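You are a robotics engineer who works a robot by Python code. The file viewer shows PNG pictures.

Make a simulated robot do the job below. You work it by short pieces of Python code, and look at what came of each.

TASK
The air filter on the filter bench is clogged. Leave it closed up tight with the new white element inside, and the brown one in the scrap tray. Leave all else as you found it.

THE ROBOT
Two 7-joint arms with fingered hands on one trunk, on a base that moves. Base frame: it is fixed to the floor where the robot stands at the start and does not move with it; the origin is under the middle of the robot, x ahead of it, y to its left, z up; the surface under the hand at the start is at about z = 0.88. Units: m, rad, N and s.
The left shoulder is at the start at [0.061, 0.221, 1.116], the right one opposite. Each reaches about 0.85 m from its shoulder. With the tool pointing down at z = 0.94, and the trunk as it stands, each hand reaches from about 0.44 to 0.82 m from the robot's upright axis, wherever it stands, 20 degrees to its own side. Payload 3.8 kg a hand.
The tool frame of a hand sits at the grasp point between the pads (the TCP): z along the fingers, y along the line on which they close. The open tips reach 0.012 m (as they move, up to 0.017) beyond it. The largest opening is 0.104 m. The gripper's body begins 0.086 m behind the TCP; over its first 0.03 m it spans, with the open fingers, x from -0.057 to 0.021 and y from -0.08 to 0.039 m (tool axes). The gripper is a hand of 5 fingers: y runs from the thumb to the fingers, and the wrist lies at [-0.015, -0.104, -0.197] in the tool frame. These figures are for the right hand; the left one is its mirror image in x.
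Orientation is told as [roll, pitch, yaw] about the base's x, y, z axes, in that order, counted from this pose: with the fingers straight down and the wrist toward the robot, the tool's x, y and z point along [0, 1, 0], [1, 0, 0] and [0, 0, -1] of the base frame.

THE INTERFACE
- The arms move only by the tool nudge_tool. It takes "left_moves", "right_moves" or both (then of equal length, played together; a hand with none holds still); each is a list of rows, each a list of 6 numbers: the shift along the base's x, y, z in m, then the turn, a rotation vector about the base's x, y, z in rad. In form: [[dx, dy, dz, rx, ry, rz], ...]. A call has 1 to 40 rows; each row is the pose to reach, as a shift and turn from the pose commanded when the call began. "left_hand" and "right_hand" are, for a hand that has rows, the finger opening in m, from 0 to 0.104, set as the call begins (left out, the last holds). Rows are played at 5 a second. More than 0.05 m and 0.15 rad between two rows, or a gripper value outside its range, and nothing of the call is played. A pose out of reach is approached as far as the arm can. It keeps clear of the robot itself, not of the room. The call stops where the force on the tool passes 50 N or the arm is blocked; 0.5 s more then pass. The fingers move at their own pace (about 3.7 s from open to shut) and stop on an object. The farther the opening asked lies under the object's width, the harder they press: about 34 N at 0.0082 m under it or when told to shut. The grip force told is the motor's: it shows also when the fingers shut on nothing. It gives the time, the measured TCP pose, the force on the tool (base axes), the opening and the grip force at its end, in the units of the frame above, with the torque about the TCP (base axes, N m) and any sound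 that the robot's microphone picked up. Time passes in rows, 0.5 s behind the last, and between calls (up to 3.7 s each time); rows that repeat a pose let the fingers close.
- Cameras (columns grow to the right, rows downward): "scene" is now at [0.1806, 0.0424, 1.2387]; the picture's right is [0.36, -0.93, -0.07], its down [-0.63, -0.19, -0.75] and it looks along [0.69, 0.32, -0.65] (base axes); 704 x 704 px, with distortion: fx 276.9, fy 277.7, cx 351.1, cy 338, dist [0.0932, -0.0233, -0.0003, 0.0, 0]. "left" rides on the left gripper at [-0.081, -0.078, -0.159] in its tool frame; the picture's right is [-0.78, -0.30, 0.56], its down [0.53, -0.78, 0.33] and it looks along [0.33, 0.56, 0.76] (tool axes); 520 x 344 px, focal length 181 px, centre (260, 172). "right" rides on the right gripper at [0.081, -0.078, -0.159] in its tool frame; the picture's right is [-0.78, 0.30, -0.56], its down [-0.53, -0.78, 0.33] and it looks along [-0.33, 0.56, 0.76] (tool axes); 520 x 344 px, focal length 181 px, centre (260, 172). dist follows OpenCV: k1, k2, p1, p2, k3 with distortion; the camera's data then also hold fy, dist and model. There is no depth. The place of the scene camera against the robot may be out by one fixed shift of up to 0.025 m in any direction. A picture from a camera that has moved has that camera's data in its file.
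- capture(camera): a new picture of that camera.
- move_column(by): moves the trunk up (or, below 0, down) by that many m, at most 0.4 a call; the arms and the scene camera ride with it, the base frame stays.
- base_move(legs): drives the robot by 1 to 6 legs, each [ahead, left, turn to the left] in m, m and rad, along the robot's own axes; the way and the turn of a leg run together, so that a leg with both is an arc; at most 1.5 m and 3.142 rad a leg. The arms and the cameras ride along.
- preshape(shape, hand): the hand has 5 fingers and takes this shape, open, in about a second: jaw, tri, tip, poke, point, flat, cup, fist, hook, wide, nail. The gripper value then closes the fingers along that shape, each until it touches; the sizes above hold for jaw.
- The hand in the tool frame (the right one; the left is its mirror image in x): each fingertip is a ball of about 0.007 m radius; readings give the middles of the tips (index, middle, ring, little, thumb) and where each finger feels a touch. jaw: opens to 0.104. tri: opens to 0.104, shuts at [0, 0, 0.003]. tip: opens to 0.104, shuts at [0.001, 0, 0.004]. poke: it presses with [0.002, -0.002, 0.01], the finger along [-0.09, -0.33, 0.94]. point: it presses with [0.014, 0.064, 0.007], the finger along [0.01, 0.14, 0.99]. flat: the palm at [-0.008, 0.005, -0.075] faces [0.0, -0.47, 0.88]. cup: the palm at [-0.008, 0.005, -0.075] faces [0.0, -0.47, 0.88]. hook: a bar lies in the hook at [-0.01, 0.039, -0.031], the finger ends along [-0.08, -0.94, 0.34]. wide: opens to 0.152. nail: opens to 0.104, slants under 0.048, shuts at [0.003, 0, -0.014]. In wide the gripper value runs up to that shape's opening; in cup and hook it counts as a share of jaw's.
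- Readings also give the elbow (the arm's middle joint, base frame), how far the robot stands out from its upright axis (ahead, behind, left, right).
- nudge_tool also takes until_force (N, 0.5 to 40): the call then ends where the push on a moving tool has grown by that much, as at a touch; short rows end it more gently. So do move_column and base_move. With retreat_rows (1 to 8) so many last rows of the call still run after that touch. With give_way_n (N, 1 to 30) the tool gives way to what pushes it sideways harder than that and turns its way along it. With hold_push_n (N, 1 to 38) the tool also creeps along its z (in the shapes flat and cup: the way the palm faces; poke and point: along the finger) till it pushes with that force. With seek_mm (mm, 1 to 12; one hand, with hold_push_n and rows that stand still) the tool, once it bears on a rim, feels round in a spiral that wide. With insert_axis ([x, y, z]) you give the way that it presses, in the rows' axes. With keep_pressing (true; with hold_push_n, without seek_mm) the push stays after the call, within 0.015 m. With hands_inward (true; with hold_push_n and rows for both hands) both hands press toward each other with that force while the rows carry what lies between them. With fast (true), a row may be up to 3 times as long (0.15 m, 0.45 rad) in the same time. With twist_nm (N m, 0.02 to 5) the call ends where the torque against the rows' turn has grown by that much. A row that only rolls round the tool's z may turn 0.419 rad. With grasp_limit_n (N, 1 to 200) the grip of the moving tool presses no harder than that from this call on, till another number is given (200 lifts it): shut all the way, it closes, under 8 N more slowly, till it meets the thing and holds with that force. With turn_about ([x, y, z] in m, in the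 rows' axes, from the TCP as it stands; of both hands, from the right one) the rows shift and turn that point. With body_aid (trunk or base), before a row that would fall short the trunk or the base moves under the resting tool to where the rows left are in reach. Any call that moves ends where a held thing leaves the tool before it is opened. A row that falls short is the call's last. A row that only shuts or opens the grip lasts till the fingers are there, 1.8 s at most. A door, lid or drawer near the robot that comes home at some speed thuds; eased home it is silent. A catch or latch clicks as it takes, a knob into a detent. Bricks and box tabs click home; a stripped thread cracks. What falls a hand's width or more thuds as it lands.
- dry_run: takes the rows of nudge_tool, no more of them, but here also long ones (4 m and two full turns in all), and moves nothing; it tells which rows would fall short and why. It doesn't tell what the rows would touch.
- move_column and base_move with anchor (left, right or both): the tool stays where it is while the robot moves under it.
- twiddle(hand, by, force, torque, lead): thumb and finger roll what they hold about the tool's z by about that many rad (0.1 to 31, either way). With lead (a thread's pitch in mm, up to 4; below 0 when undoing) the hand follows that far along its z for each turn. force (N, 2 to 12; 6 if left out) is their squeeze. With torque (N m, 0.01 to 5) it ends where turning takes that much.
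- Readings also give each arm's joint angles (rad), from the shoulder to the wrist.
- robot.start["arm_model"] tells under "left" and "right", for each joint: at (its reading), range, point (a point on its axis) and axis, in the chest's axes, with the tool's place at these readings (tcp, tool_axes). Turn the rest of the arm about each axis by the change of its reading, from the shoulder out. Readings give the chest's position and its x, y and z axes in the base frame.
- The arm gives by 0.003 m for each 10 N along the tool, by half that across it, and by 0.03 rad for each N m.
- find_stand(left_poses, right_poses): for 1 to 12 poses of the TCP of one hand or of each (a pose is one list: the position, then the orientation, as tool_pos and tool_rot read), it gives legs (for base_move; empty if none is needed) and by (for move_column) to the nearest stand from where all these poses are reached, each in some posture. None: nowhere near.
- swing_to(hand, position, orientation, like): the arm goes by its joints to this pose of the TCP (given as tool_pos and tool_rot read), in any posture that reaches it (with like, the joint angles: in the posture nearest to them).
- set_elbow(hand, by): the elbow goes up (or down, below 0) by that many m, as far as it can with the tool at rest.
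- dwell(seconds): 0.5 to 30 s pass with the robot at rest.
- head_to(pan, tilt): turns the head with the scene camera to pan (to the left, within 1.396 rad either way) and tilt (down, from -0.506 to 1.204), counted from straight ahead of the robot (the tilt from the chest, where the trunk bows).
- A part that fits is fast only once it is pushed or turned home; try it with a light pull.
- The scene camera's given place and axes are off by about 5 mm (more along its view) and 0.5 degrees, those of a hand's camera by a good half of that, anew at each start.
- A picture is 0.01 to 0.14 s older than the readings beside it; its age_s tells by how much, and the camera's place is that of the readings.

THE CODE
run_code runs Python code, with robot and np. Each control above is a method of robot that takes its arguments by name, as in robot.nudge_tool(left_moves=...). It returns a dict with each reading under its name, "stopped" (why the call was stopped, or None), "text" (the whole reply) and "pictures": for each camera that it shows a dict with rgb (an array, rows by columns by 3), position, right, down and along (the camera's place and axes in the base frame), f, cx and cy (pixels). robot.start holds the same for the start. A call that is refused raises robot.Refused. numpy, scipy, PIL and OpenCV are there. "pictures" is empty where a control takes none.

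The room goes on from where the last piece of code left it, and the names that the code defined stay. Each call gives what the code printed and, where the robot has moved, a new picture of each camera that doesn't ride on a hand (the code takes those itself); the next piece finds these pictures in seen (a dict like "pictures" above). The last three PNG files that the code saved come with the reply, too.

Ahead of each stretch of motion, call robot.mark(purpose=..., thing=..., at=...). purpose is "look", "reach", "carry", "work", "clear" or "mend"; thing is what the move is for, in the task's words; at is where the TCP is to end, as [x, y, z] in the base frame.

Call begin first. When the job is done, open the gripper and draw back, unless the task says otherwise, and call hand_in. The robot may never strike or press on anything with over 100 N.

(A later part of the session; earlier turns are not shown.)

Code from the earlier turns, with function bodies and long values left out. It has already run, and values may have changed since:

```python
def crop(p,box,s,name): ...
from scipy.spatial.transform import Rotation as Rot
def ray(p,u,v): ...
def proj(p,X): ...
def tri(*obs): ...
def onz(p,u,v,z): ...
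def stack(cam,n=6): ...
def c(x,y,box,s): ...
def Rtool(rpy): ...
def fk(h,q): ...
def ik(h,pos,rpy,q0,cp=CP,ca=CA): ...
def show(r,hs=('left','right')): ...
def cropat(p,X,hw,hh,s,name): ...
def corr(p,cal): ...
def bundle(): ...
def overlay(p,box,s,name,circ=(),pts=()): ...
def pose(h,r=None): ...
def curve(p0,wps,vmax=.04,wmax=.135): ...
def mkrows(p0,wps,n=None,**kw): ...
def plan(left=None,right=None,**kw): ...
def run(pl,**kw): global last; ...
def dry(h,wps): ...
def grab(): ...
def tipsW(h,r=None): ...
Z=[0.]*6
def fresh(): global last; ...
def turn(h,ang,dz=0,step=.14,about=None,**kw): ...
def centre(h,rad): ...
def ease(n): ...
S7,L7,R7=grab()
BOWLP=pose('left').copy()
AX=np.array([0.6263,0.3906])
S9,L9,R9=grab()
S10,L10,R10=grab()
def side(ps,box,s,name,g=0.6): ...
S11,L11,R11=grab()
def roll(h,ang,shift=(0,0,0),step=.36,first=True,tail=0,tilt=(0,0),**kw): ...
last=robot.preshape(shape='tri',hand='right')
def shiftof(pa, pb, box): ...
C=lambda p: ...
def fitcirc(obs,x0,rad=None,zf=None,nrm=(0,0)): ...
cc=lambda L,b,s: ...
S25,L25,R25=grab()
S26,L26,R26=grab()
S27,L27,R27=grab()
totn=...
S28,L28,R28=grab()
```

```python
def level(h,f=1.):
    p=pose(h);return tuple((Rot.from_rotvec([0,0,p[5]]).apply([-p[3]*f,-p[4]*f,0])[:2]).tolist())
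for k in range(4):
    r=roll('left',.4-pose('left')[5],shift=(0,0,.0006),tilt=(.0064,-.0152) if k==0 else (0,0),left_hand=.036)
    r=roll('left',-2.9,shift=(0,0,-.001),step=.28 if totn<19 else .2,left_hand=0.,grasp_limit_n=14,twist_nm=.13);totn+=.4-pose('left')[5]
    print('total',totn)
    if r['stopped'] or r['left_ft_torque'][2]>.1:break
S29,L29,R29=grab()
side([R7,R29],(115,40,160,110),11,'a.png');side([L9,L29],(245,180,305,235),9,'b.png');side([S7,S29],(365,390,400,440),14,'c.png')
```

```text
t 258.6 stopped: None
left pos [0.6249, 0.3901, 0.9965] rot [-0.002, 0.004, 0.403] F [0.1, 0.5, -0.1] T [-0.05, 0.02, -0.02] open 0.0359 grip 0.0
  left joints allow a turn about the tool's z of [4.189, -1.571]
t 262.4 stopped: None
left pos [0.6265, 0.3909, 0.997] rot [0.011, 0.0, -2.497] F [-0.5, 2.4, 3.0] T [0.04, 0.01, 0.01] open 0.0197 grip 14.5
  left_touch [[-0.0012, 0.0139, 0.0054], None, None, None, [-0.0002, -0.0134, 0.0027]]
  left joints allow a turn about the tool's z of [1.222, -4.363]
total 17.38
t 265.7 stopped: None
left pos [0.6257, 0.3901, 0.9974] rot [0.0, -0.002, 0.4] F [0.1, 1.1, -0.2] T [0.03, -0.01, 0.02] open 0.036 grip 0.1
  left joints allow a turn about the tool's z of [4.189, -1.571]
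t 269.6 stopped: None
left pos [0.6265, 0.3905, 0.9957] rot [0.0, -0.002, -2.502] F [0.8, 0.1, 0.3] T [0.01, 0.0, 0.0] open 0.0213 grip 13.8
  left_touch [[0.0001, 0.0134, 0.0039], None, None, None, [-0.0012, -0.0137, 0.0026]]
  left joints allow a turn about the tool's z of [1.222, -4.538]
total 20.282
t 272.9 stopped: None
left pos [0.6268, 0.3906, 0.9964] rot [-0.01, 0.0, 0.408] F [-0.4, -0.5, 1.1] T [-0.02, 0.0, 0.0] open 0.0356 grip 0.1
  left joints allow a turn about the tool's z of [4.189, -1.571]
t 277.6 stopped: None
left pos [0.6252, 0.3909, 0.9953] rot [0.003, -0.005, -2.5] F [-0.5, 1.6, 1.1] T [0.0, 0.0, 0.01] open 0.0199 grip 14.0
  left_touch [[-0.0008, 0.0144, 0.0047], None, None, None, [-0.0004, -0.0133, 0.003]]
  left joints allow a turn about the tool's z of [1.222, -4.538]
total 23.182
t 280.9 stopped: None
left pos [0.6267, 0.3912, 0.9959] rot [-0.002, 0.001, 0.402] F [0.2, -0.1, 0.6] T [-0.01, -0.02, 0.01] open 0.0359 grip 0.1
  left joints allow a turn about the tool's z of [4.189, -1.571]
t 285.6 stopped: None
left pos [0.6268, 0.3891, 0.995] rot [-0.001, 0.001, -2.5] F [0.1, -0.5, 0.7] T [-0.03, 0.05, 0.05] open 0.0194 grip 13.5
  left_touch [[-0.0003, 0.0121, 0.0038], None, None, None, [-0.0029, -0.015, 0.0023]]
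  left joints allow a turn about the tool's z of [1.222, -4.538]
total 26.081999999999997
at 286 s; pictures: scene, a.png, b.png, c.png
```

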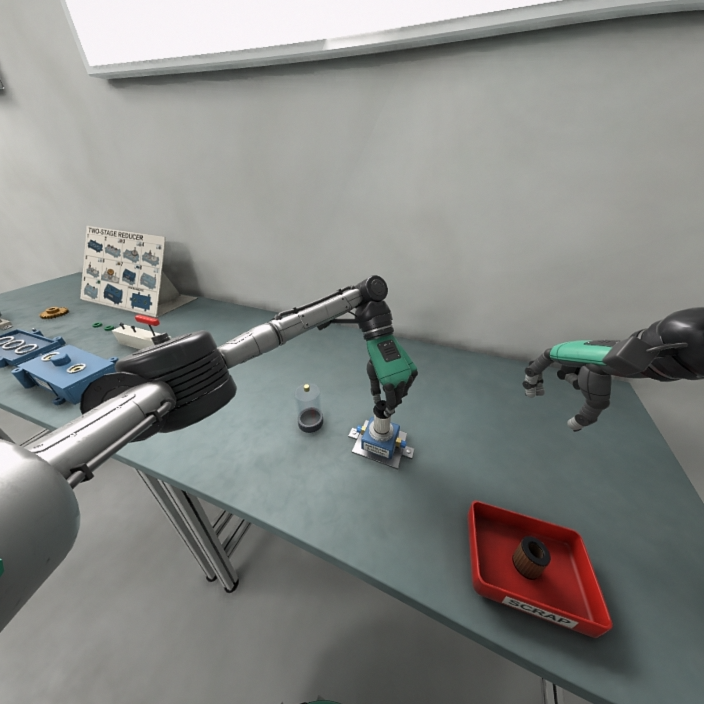

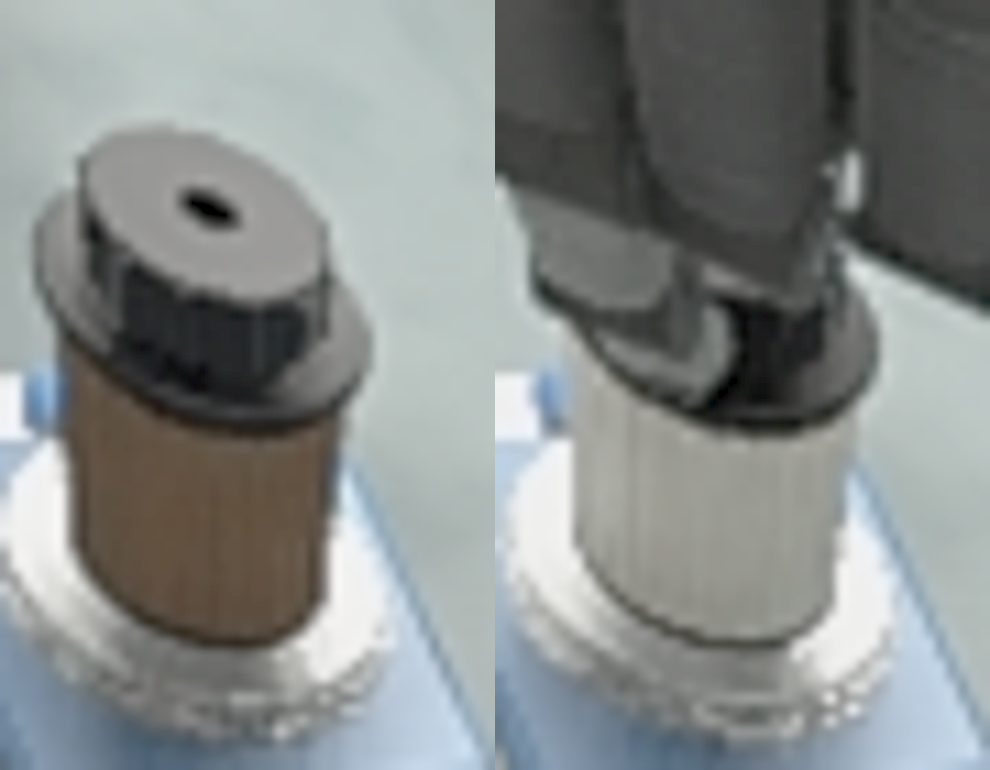

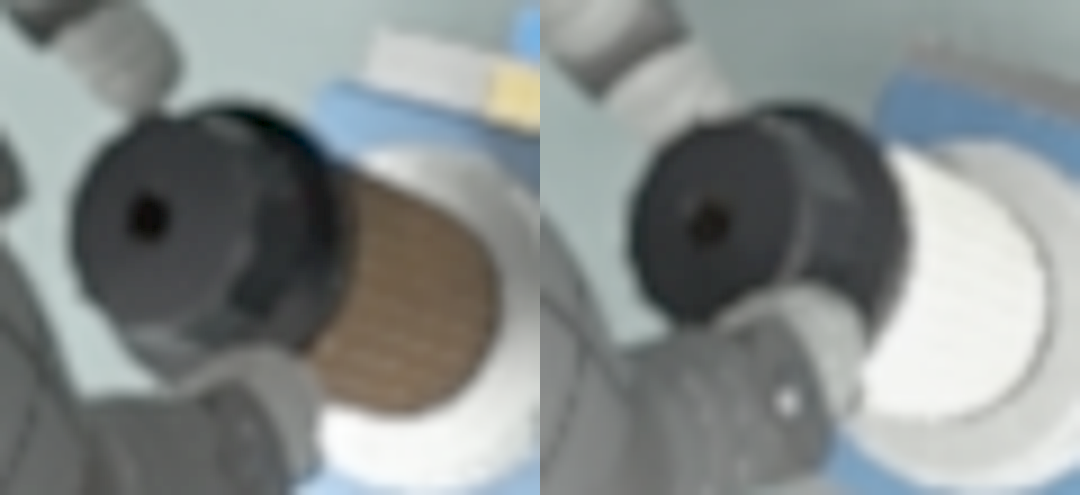

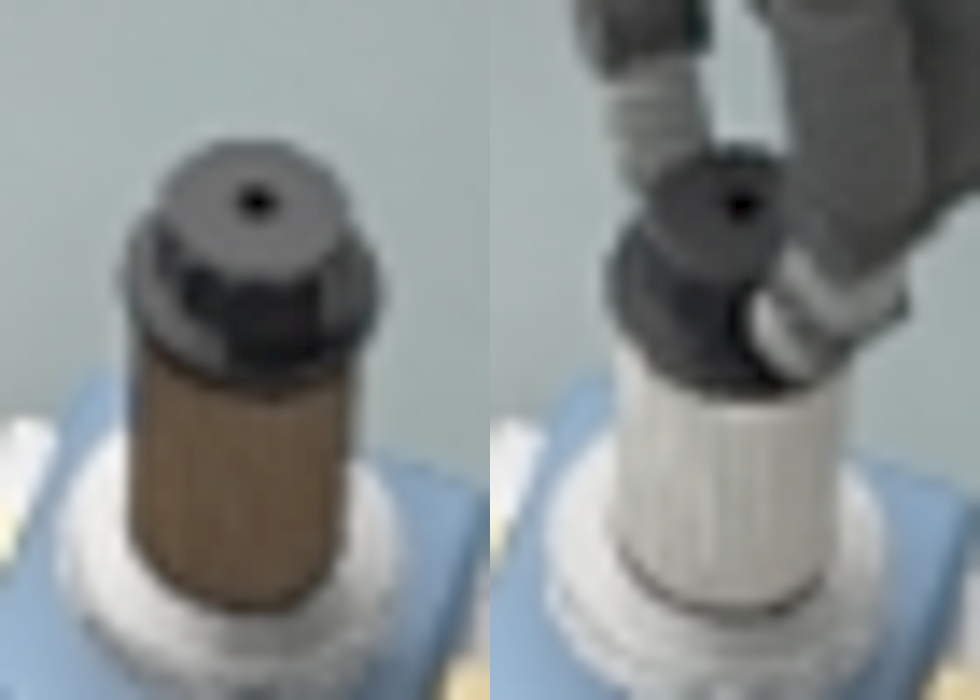

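```python
rows=[Z]+[[0,0,0,0,0,-.06*i] for i in range(1,11)]
print(robot.dry_run(left_moves=rows)['text'])
r=run(dict(left_moves=rows),left_hand=0.,grasp_limit_n=22,twist_nm=.18);print(r['left_fingertips'])
S30,L30,R30=grab()
side([R7,R30],(115,40,160,110),11,'a.png');side([L29,L30],(245,180,305,235),9,'b.png')
```

```text
every row is in reach
left fingertips at the last pose, as now bent (base frame): [[0.609, 0.389, 0.991], [0.629, 0.382, 1.053], [0.631, 0.365, 1.061], [0.633, 0.353, 1.066], [0.645, 0.394, 0.992]]
t 289.7 stopped: stopped in row 11 (left hand): the torque grew by the amount asked; the commanded pose is now the measured one
left pos [0.6267, 0.3911, 0.9947] rot [0.004, -0.003, -3.079] F [-1.8, 0.0, 1.5] T [0.01, 0.05, 0.25] open 0.0187 grip 22.2
  left_touch [[-0.0013, 0.0131, 0.0046], None, None, None, [-0.0017, -0.0137, 0.0027]]
  left joints allow a turn about the tool's z of [0.698, -5.061]
  stopped in row 11 (left hand) the torque grew by the amount asked; the commanded pose is now the measured one
[[0.0002, 0.0155, 0.004], [0.0078, -0.002, -0.0578], [0.0247, -0.004, -0.0659], [0.0374, -0.0048, -0.0718], [-0.0031, -0.0181, 0.0029]]
at 290 s; pictures: scene, a.png, b.png
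```

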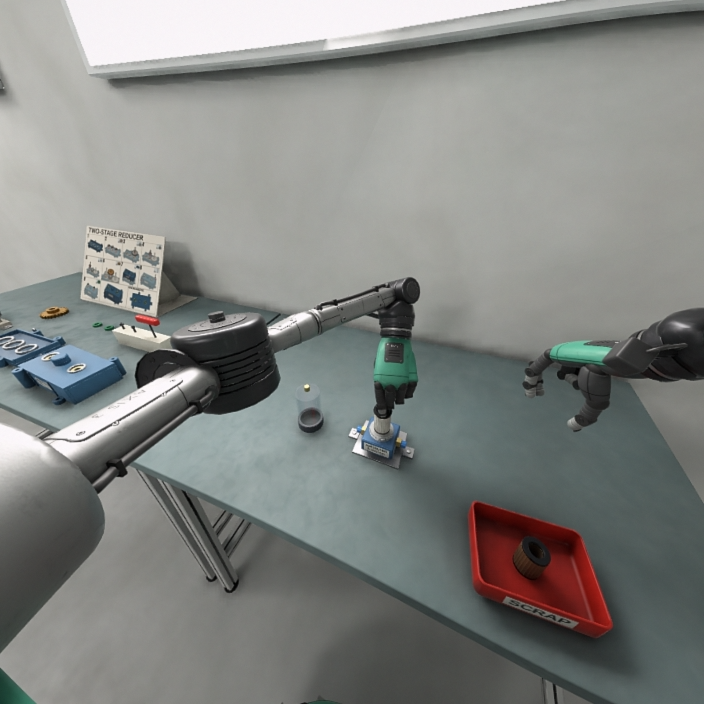

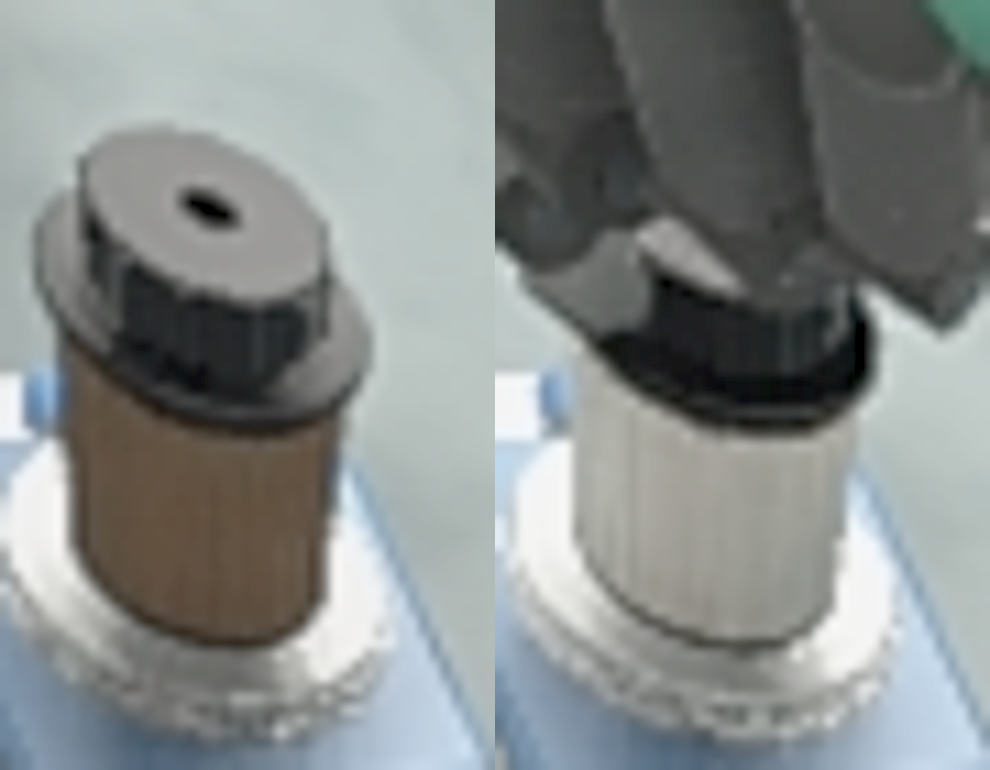

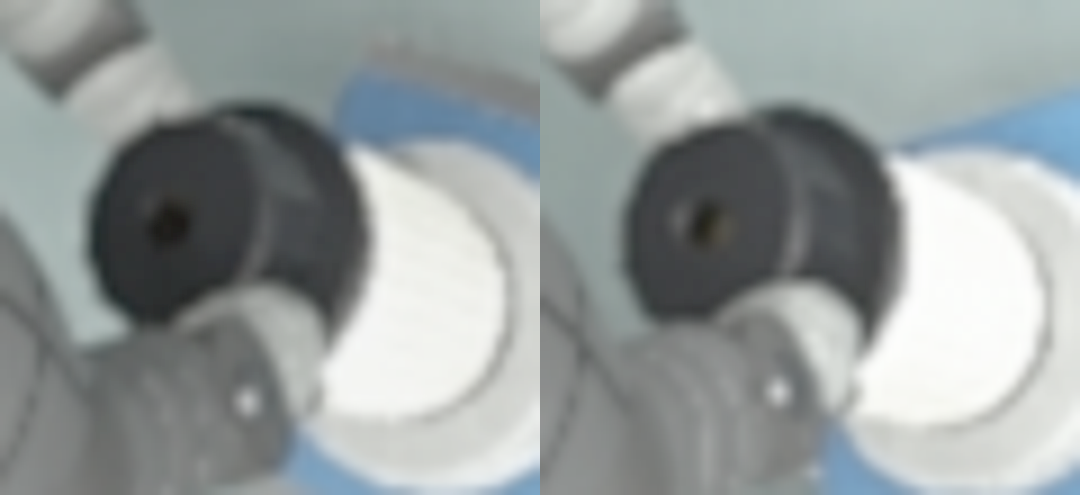

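```python
rows=[[0,0,0,0,0,-.04*i] for i in range(1,7)]
d=robot.dry_run(left_moves=rows)['text'];print(d)
if d.startswith('every'):
    r=run(dict(left_moves=rows),twist_nm=.1);print(r['left_fingertips'])
```

```text
every row is in reach
left fingertips at the last pose, as now bent (base frame): [[0.61, 0.393, 0.992], [0.626, 0.382, 1.054], [0.625, 0.365, 1.062], [0.624, 0.353, 1.067], [0.644, 0.39, 0.993]]
t 292.1 stopped: None
left pos [0.6252, 0.3958, 0.9951] rot [0.001, -0.001, 2.967] F [1.4, 7.9, 1.4] T [0.01, 0.08, 0.25] open 0.019 grip 21.9
  left_touch [[-0.0009, 0.0117, 0.0043], None, None, None, [0.0023, -0.014, 0.0016]]
  left joints allow a turn about the tool's z of [0.524, -5.236]
[[-0.0009, 0.0151, 0.0028], [0.0078, -0.002, -0.0578], [0.0247, -0.004, -0.0659], [0.0374, -0.0048, -0.0718], [0.0005, -0.0177, 0.0025]]
at 292 s; pictures: scene
```

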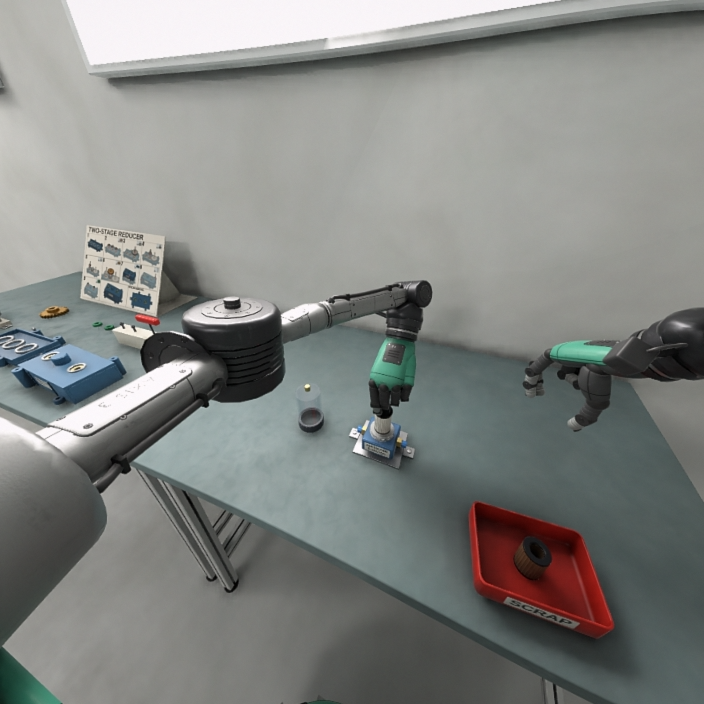

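```python
print(r['text'])
S31,L31,R31=grab()
side([R30,R31],(115,40,160,110),11,'a.png');side([L30,L31],(245,180,305,235),9,'b.png',g=.45);side([S30,S31],(345,390,420,475),7,'c.png')
print(shiftof(R7,R31,(105,108,175,145)),shiftof(S7,S31,(345,443,420,472)))
```

```text
t: 292.1
left_tool_pos: [0.6252, 0.3958, 0.9951]
left_tool_rot: [0.001, -0.001, 2.967]
left_force: [1.4, 7.9, 1.4]
left_ft_torque: [0.01, 0.08, 0.25]
left_opening: 0.019
left_grasp_force: 21.9
left_shape: tip
left_fingertips: [[-0.0009, 0.0151, 0.0028], [0.0078, -0.002, -0.0578], [0.0247, -0.004, -0.0659], [0.0374, -0.0048, -0.0718], [0.0005, -0.0177, 0.0025]]
left_touch: [[-0.0009, 0.0117, 0.0043], -, -, -, [0.0023, -0.014, 0.0016]]
left_joint angles: [1.461, 0.223, -1.555, 0.726, 1.829, -2.012, -2.562]
left_elbow: [0.4578, 0.5482, 1.2295]
right_tool_pos: [0.5997, 0.1338, 1.0797]
right_tool_rot: [-0.002, 0.006, 0.451]
right_force: [0.0, 0.4, 0.7]
right_ft_torque: [0.0, 0.0, 0.0]
right_opening: 0.0515
right_grasp_force: 0.0
right_shape: tri
right_fingertips: [[0.0094, 0.0327, 0.0037], [-0.0084, 0.0328, 0.0036], [-0.0253, -0.0063, -0.0549], [-0.0359, -0.0088, -0.0617], [0.0001, -0.034, 0.0034]]
right_joint angles: [1.398, 0.895, -1.309, 1.803, -1.84, 1.075, -2.866]
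right_elbow: [0.2439, -0.1122, 1.2394]
left joints allow a turn about the tool's z of: [0.524, -5.236]
trunk travel left (down, up): [-0.347, 0.11]
robot x, y, heading: [0.1045, 0.3543, -0.187]
stands out: [0.669, 0.361, 0.347, 0.503]
chest position: [0.0885, 0.3584, 1.2754]
chest axes: [[0.9816, -0.188, -0.0335], [0.1881, 0.9822, -0.0012], [0.0332, -0.0051, 0.9994]]
head pan, tilt: [0.379, 0.548]
[-0.68984542  0.0654073 ] [0.04194419 0.02753232]
at 292 s; pictures: a.png, b.png, c.png
```

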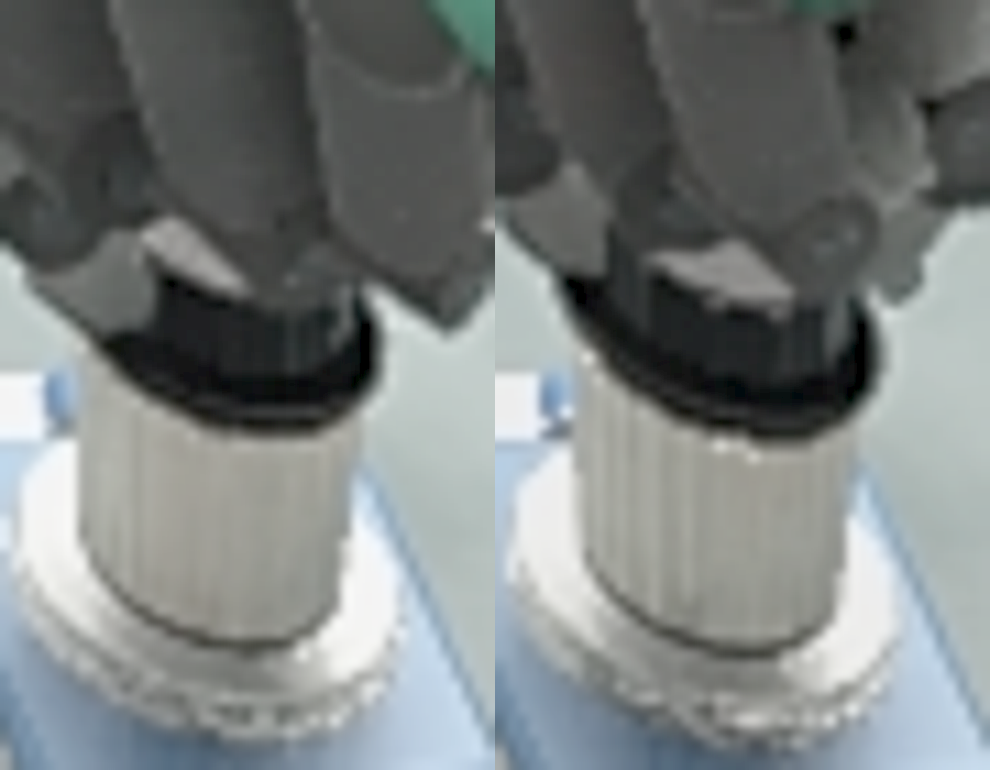

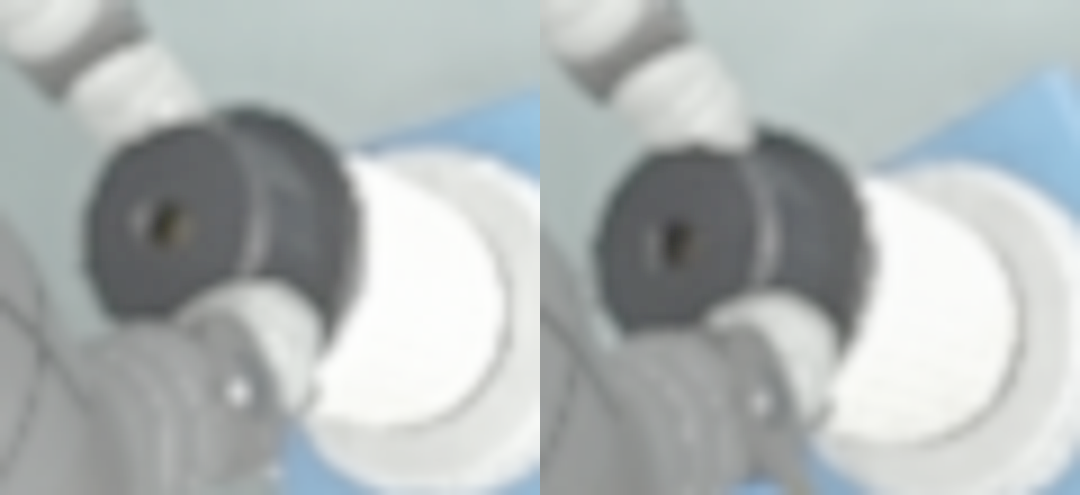

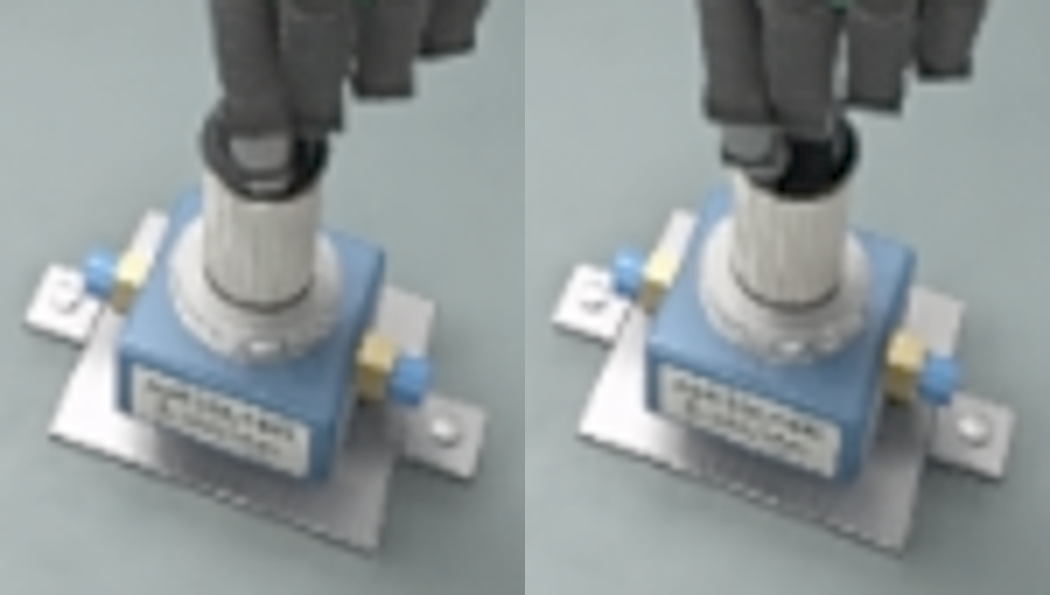

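```python
last['left_tool_rot']=list(last['left_tool_rot']);last['left_tool_rot'][2]-=2*np.pi
p=pose('left');print(p,BOWLP)
BW=np.array([.6505,.5572])
robot.mark(purpose='clear',thing='element nut',at=[*AX,1.03])
r=run(dict(left_moves=[Z]),left_hand=.045)
last['left_tool_rot']=list(last['left_tool_rot']);last['left_tool_rot'][2]-=2*np.pi
p=pose('left')
robot.mark(purpose='reach',thing='filter bowl',at=[*BW,.96])
wp=[[*p[:2],1.025,0,0,-2.8],[.636,.46,1.04,0,0,-1.7],[*BW,1.028,0,0,-.6]]
pl=plan(left=wp,vmax=.03,wmax=.24)
d=robot.dry_run(**pl)['text'];print(len(pl['left_moves']),d)
if d.startswith('every'):
    try: r=run(pl)
    except robot.Refused as e:
        print('refused',e);r=run(plan(left=wp,vmax=.03,wmax=.14))
    last=robot.preshape(shape='tri',hand='left');show(last,['left'])
S32,L32,R32=grab()
side([R7,R32],(115,40,160,110),11,'a.png');side([S7,S32],(365,390,400,440),14,'c.png')
overlay(L32,(220,140,380,290),6,'b.png',[(*BW,.979,.027),(*BW,.9935,.006),(*BW,.897,.0295),(*BW,.8805,.0295)])
```

```text
[ 6.25200000e-01  3.95800000e-01  9.95100000e-01  1.00000000e-03
 -1.00000000e-03 -3.31618531e+00] [ 0.6509  0.5564  0.9621  0.001   0.002  -0.199 ]
t 295.0 stopped: None
left pos [0.6263, 0.3979, 0.9951] rot [-0.003, -0.009, 2.982] F [0.1, -0.2, 0.0] T [-0.01, -0.01, 0.01] open 0.0471 grip 0.1
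  left_mean force [1.19, 5.14, -0.56]
  right_mean force [-0.15, -0.17, -0.15]
  left joints allow a turn about the tool's z of [0.524, -5.236]
13 every row is in reach
left fingertips at the last pose, as now bent (base frame): [[0.674, 0.532, 1.024], [0.652, 0.559, 1.076], [0.659, 0.574, 1.084], [0.665, 0.584, 1.091], [0.625, 0.568, 1.026]]
refused row 2 steps farther than a row can; nothing moved
t 299.5 stopped: None
left pos [0.6494, 0.5494, 1.0277] rot [0.003, 0.003, -0.625] F [-0.3, 0.3, -0.7] T [0.02, -0.03, 0.01] open 0.0468 grip 0.0
  left joints allow a turn about the tool's z of [2.967, -2.793]
t 300.4 stopped: None
left pos [0.6495, 0.5491, 1.0279] rot [0.002, 0.0, -0.628] F [0.5, 0.1, -0.2] T [0.01, -0.02, 0.0] open 0.1016 grip 0.0
at 300 s; pictures: scene, a.png, c.png, b.png
```

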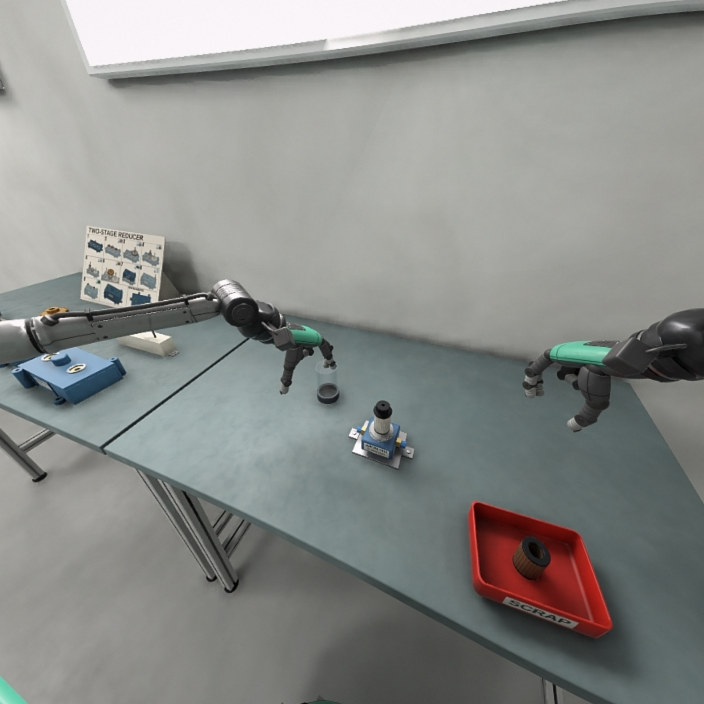

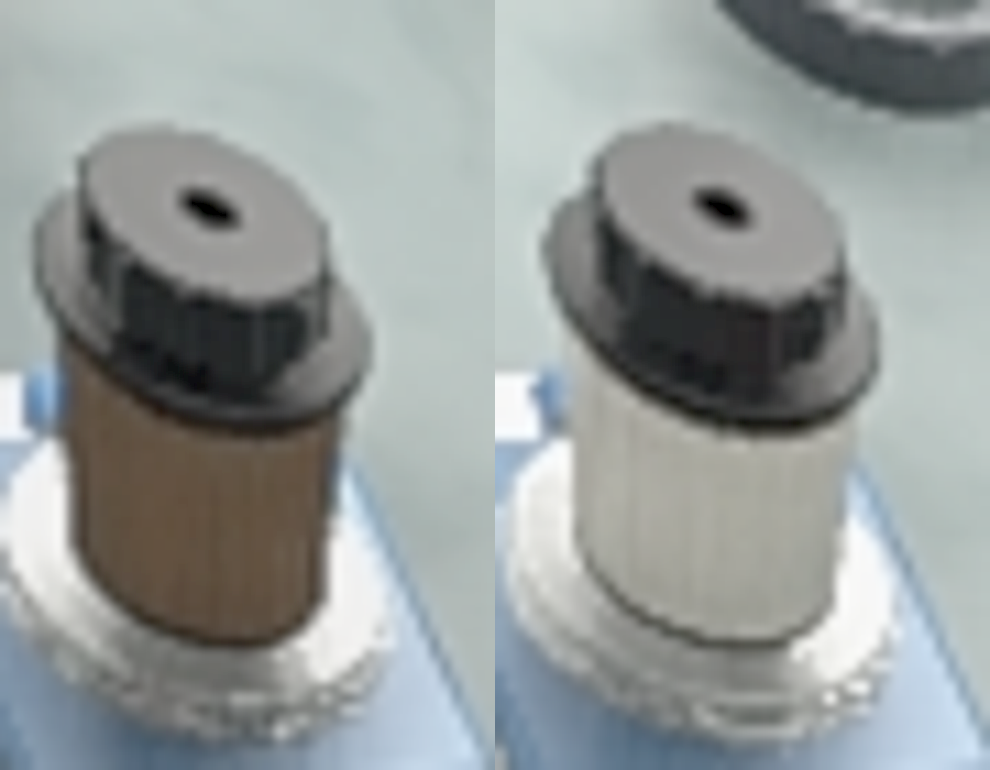

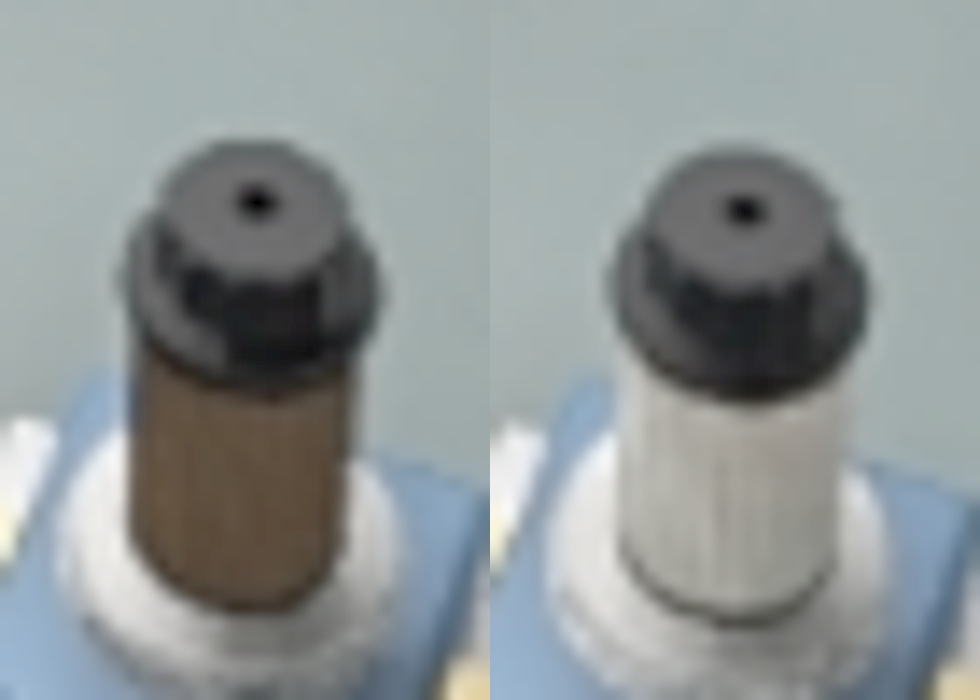

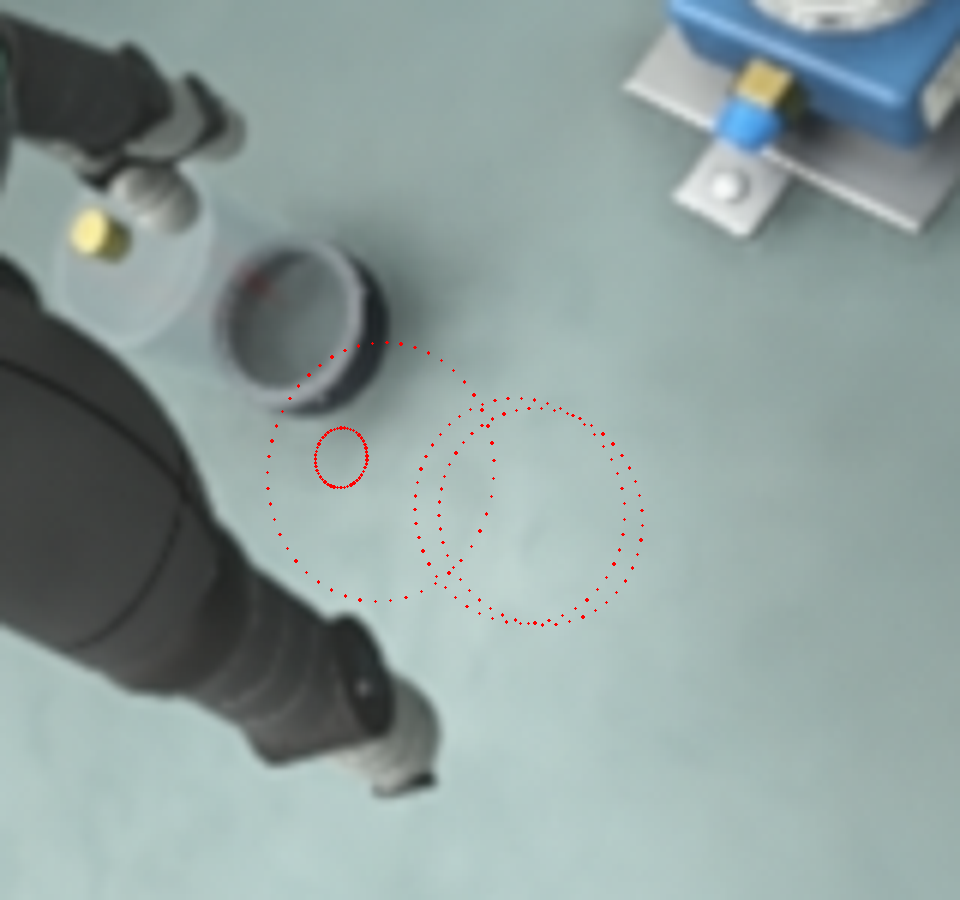

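```python
print(r['text'][-400:]);print(last['text'][-300:])
S33,L33,R33=grab()
crop(S33,(290,340,370,420),11,'a.png');crop(R33,(100,0,240,80),7,'b.png')
b1=onz(C(L32),*c(92,232,(220,140),6),.9935);b2=onz(C(L32),*c(290,322,(220,140),6),.898);print(b1,b2,onz(C(S33),328,396,.885))
BW=(b1[:2]+b2[:2])/2
overlay(L33,(215,150,305,230),10,'c.png',[(*BW,.979,.027),(*BW,.9935,.006),(*BW,.897,.0295),(*BW,.8805,.0295)])
```

```text
ight_elbow: [0.2441, -0.1127, 1.2423]
left joints allow a turn about the tool's z of: [2.967, -2.793]
trunk travel left (down, up): [-0.346, 0.11]
robot x, y, heading: [0.1045, 0.3542, -0.189]
stands out: [0.589, 0.361, 0.565, 0.504]
chest position: [0.0873, 0.3565, 1.2762]
chest axes: [[0.9816, -0.1882, -0.0331], [0.1883, 0.9821, -0.0001], [0.0326, -0.0062, 0.9995]]
head pan, tilt: [0.379, 0.548]
2423]
trunk travel left (down, up): [-0.346, 0.11]
robot x, y, heading: [0.1045, 0.3542, -0.189]
stands out: [0.589, 0.361, 0.565, 0.504]
chest position: [0.0875, 0.3565, 1.2762]
chest axes: [[0.9816, -0.1882, -0.0333], [0.1883, 0.9821, 0.0], [0.0327, -0.0062, 0.9994]]
head pan, tilt: [0.379, 0.548]
[0.7453 0.5409 0.9935] [0.743  0.5411 0.898 ] [0.7359 0.5407 0.885 ]
at 300 s; pictures: a.png, b.png, c.png
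```

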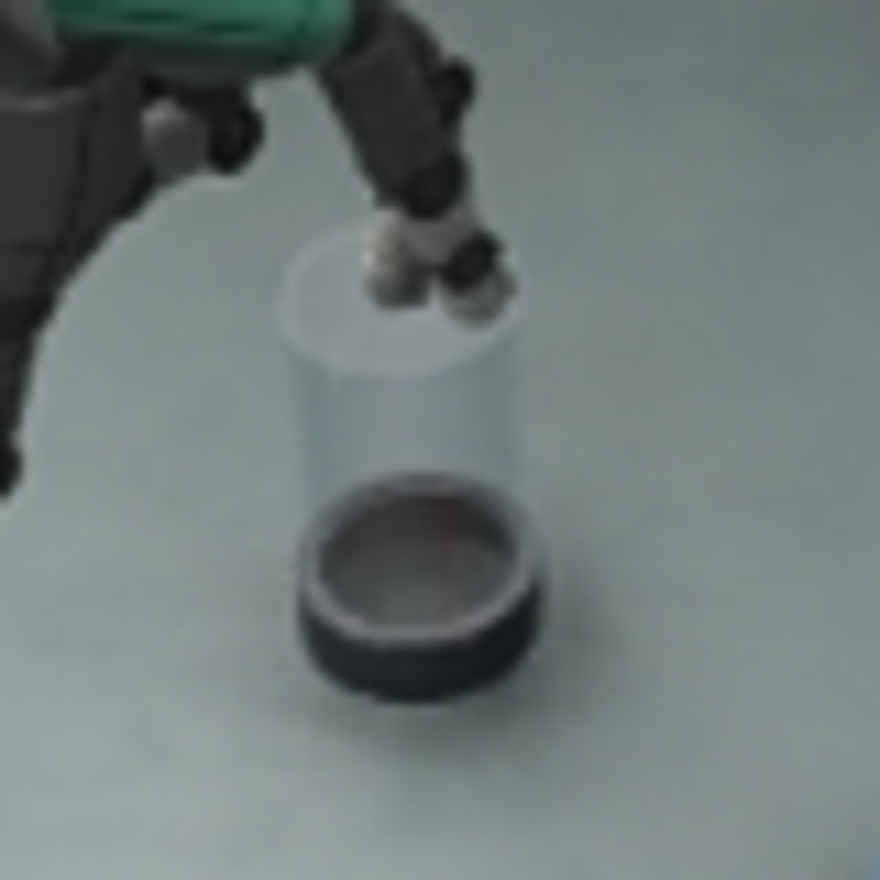

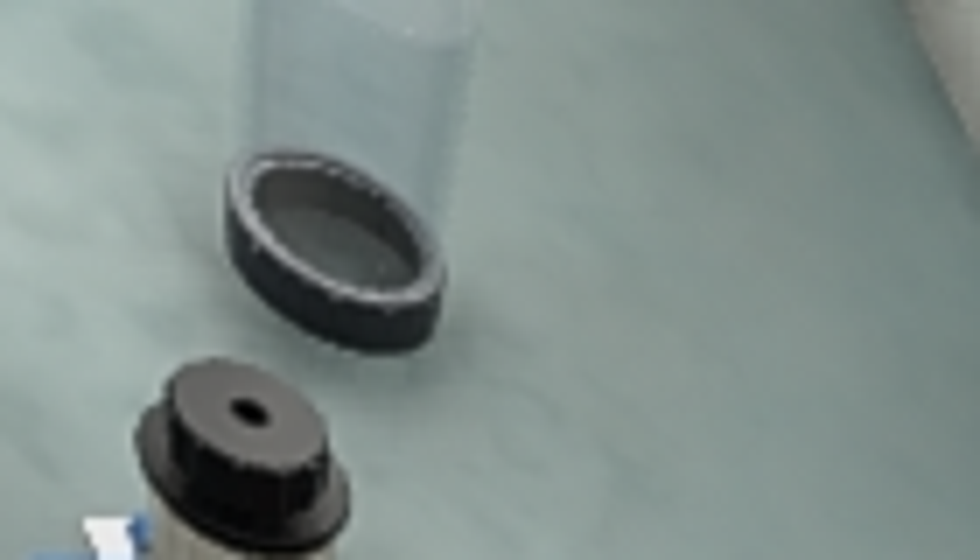

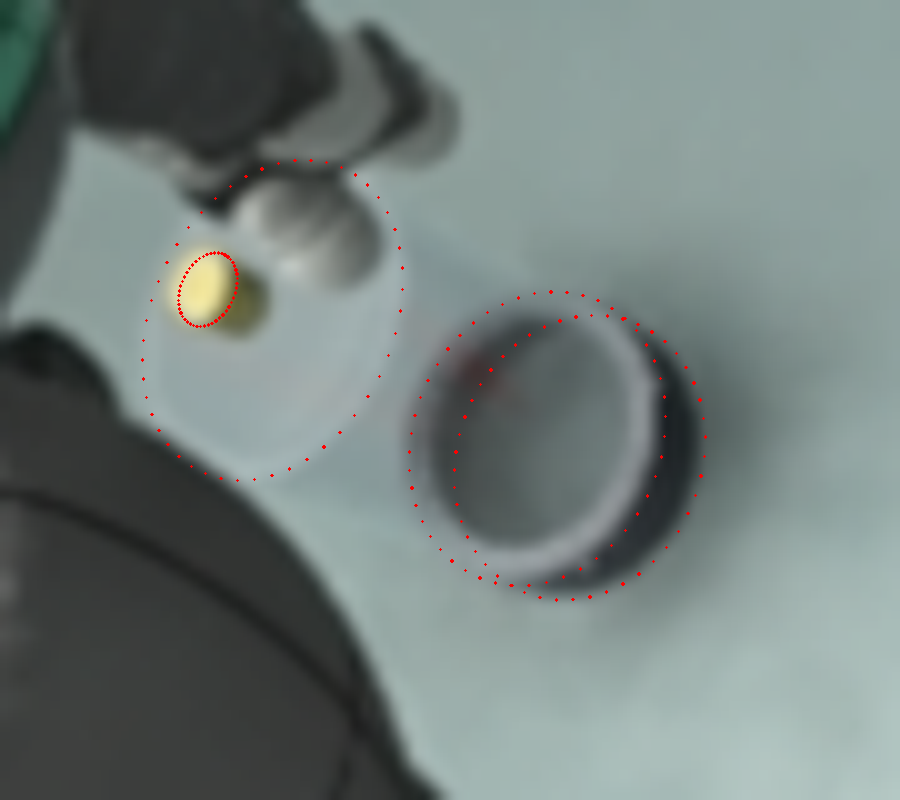

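```python
BW=np.array([.7445,.541])
robot.mark(purpose='reach',thing='filter bowl',at=[*BW,.96])
dry('left',[[*BW,1.015,0,0,-.4],[*BW,.96,0,0,-.3],[*BW,1.03,0,0,-.3],[*AX,1.10,0,0,.5]])
r=run(plan(left=[[.725,.543,1.027,0,0,-.45],[*BW,1.012,0,0,-.4]],vmax=.025),left_hand=.074)
S34,L34,R34=grab()
overlay(L34,(230,160,350,270),8,'c.png',[(*BW,.979,.027),(*BW,.9935,.006),(*BW,.897,.0295),(*BW,.8805,.0295)])
overlay(R34,(110,0,190,70),9,'b.png',[(*BW,.897,.0295),(*BW,.8805,.0295)])
```

```text
every row is in reach
left fingertips at the last pose, as now bent (base frame): [[0.682, 0.413, 1.097], [0.669, 0.425, 1.095], [0.609, 0.41, 1.156], [0.602, 0.42, 1.163], [0.575, 0.363, 1.099]]
t 302.1 stopped: None
left pos [0.7484, 0.5414, 1.012] rot [0.005, 0.008, -0.395] F [0.4, 0.1, 0.3] T [0.01, 0.03, 0.0] open 0.0726 grip 0.1
  left joints allow a turn about the tool's z of [1.222, -2.269]
at 302 s; pictures: scene, c.png, b.png
```

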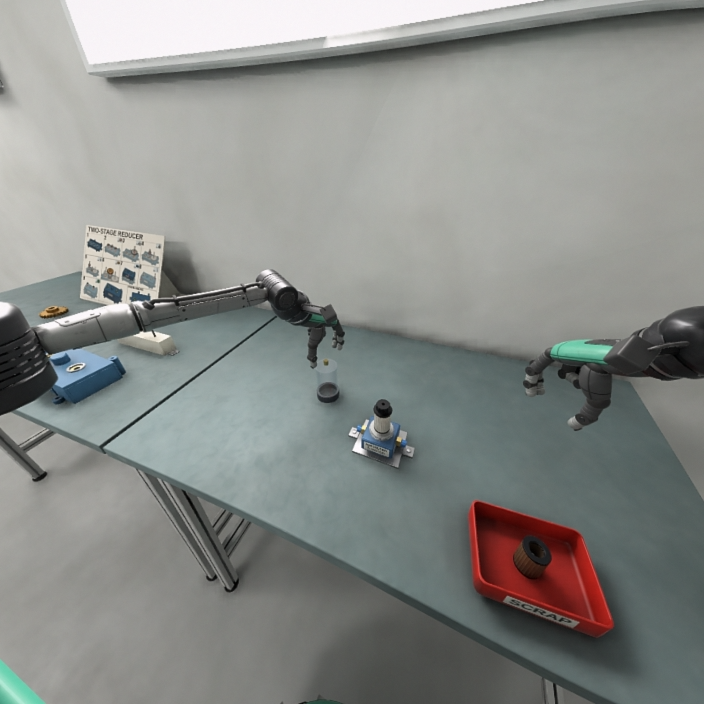

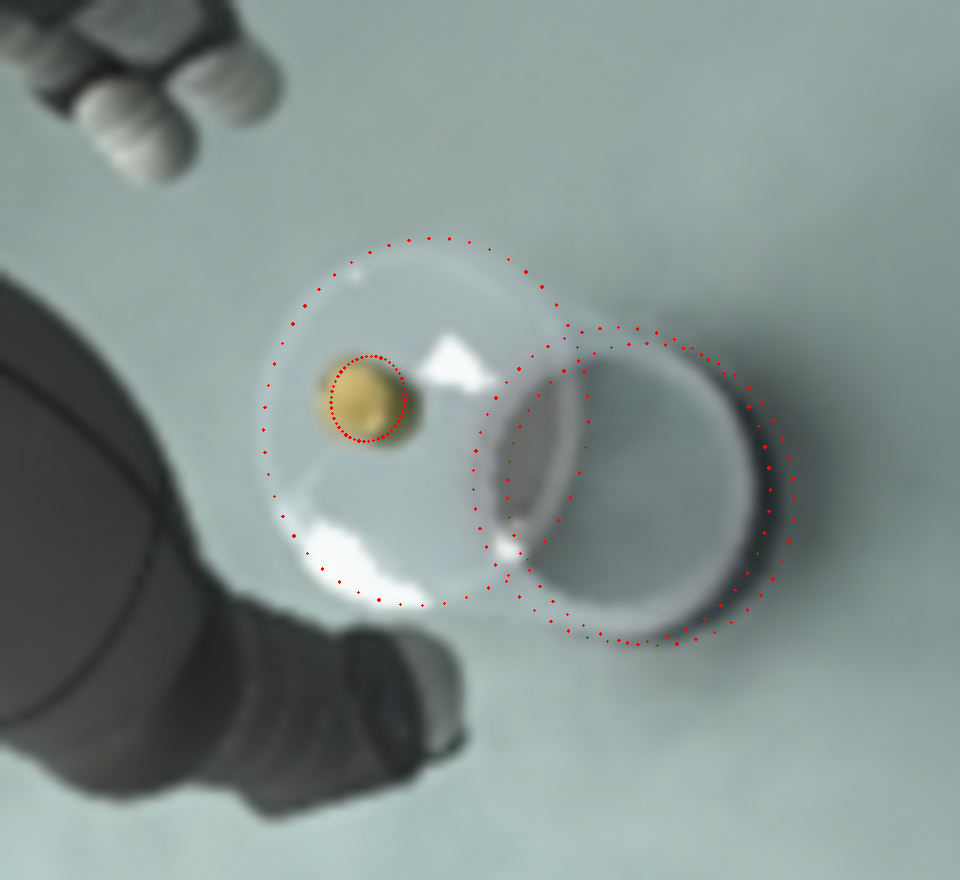

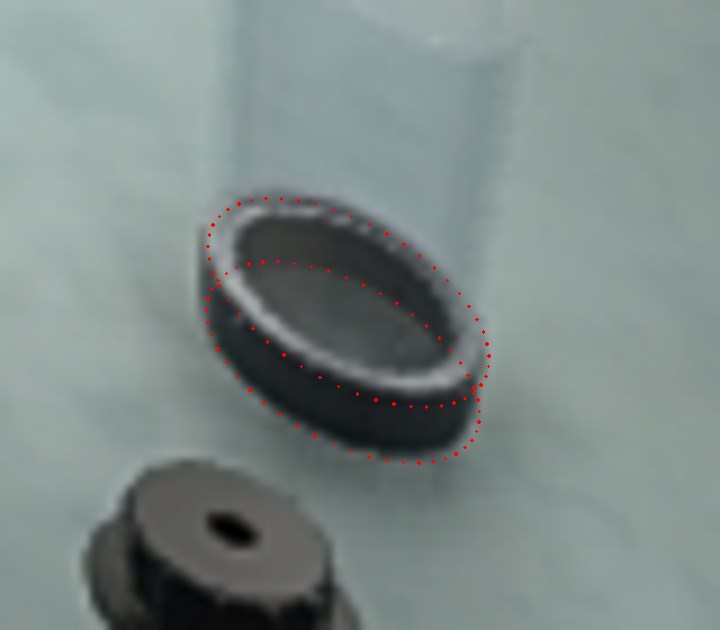

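```python
p=pose('left')
r=run(plan(left=[[p[0]-.0022,p[1]+.0008,.959,.001,.003,-.395]],vmax=.015));print(r['left_fingertips'])
r=run(dict(left_moves=[Z]),left_hand=0.,grasp_limit_n=20)
print(centre('left',.027),r['left_fingertips'])
BP2=pose('left').copy()
S35,L35,R35=grab()
side([L7,L35],(220,160,330,250),5,'a.png');side([R34,R35],(110,0,190,70),6,'b.png')
```

```text
t 303.6 stopped: None
left pos [0.743, 0.5439, 0.9599] rot [-0.003, 0.003, -0.398] F [1.0, -0.9, 0.2] T [0.0, 0.04, 0.01] open 0.0726 grip 0.1
  left joints allow a turn about the tool's z of [1.222, -2.269]
[[-0.0081, 0.0443, 0.0038], [0.0089, 0.0437, 0.0037], [0.0253, -0.0075, -0.0554], [0.037, -0.0084, -0.0615], [0.0002, -0.0443, 0.0025]]
t 305.9 stopped: None
left pos [0.7432, 0.5439, 0.9599] rot [-0.003, 0.003, -0.398] F [-0.4, -0.4, 0.3] T [0.04, -0.01, 0.01] open 0.0444 grip 20.0
  left_mean force [-0.06, -0.1, 0.17]
  left_touch [[-0.0089, 0.0256, 0.004], [0.0073, 0.0261, 0.0035], None, None, [-0.0017, -0.0282, 0.0029]]
  right_mean force [0.14, 0.09, -0.07]
  left joints allow a turn about the tool's z of [1.222, -2.269]
(array([-0.0003, -0.0004]), array([0.7427, 0.5437, 0.9599])) [[-0.0106, 0.0303, 0.0034], [0.0075, 0.0294, 0.0028], [0.0254, -0.0056, -0.0632], [0.0355, -0.0081, -0.0691], [0.0005, -0.0325, 0.0033]]
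at 306 s; pictures: scene, a.png, b.png
```

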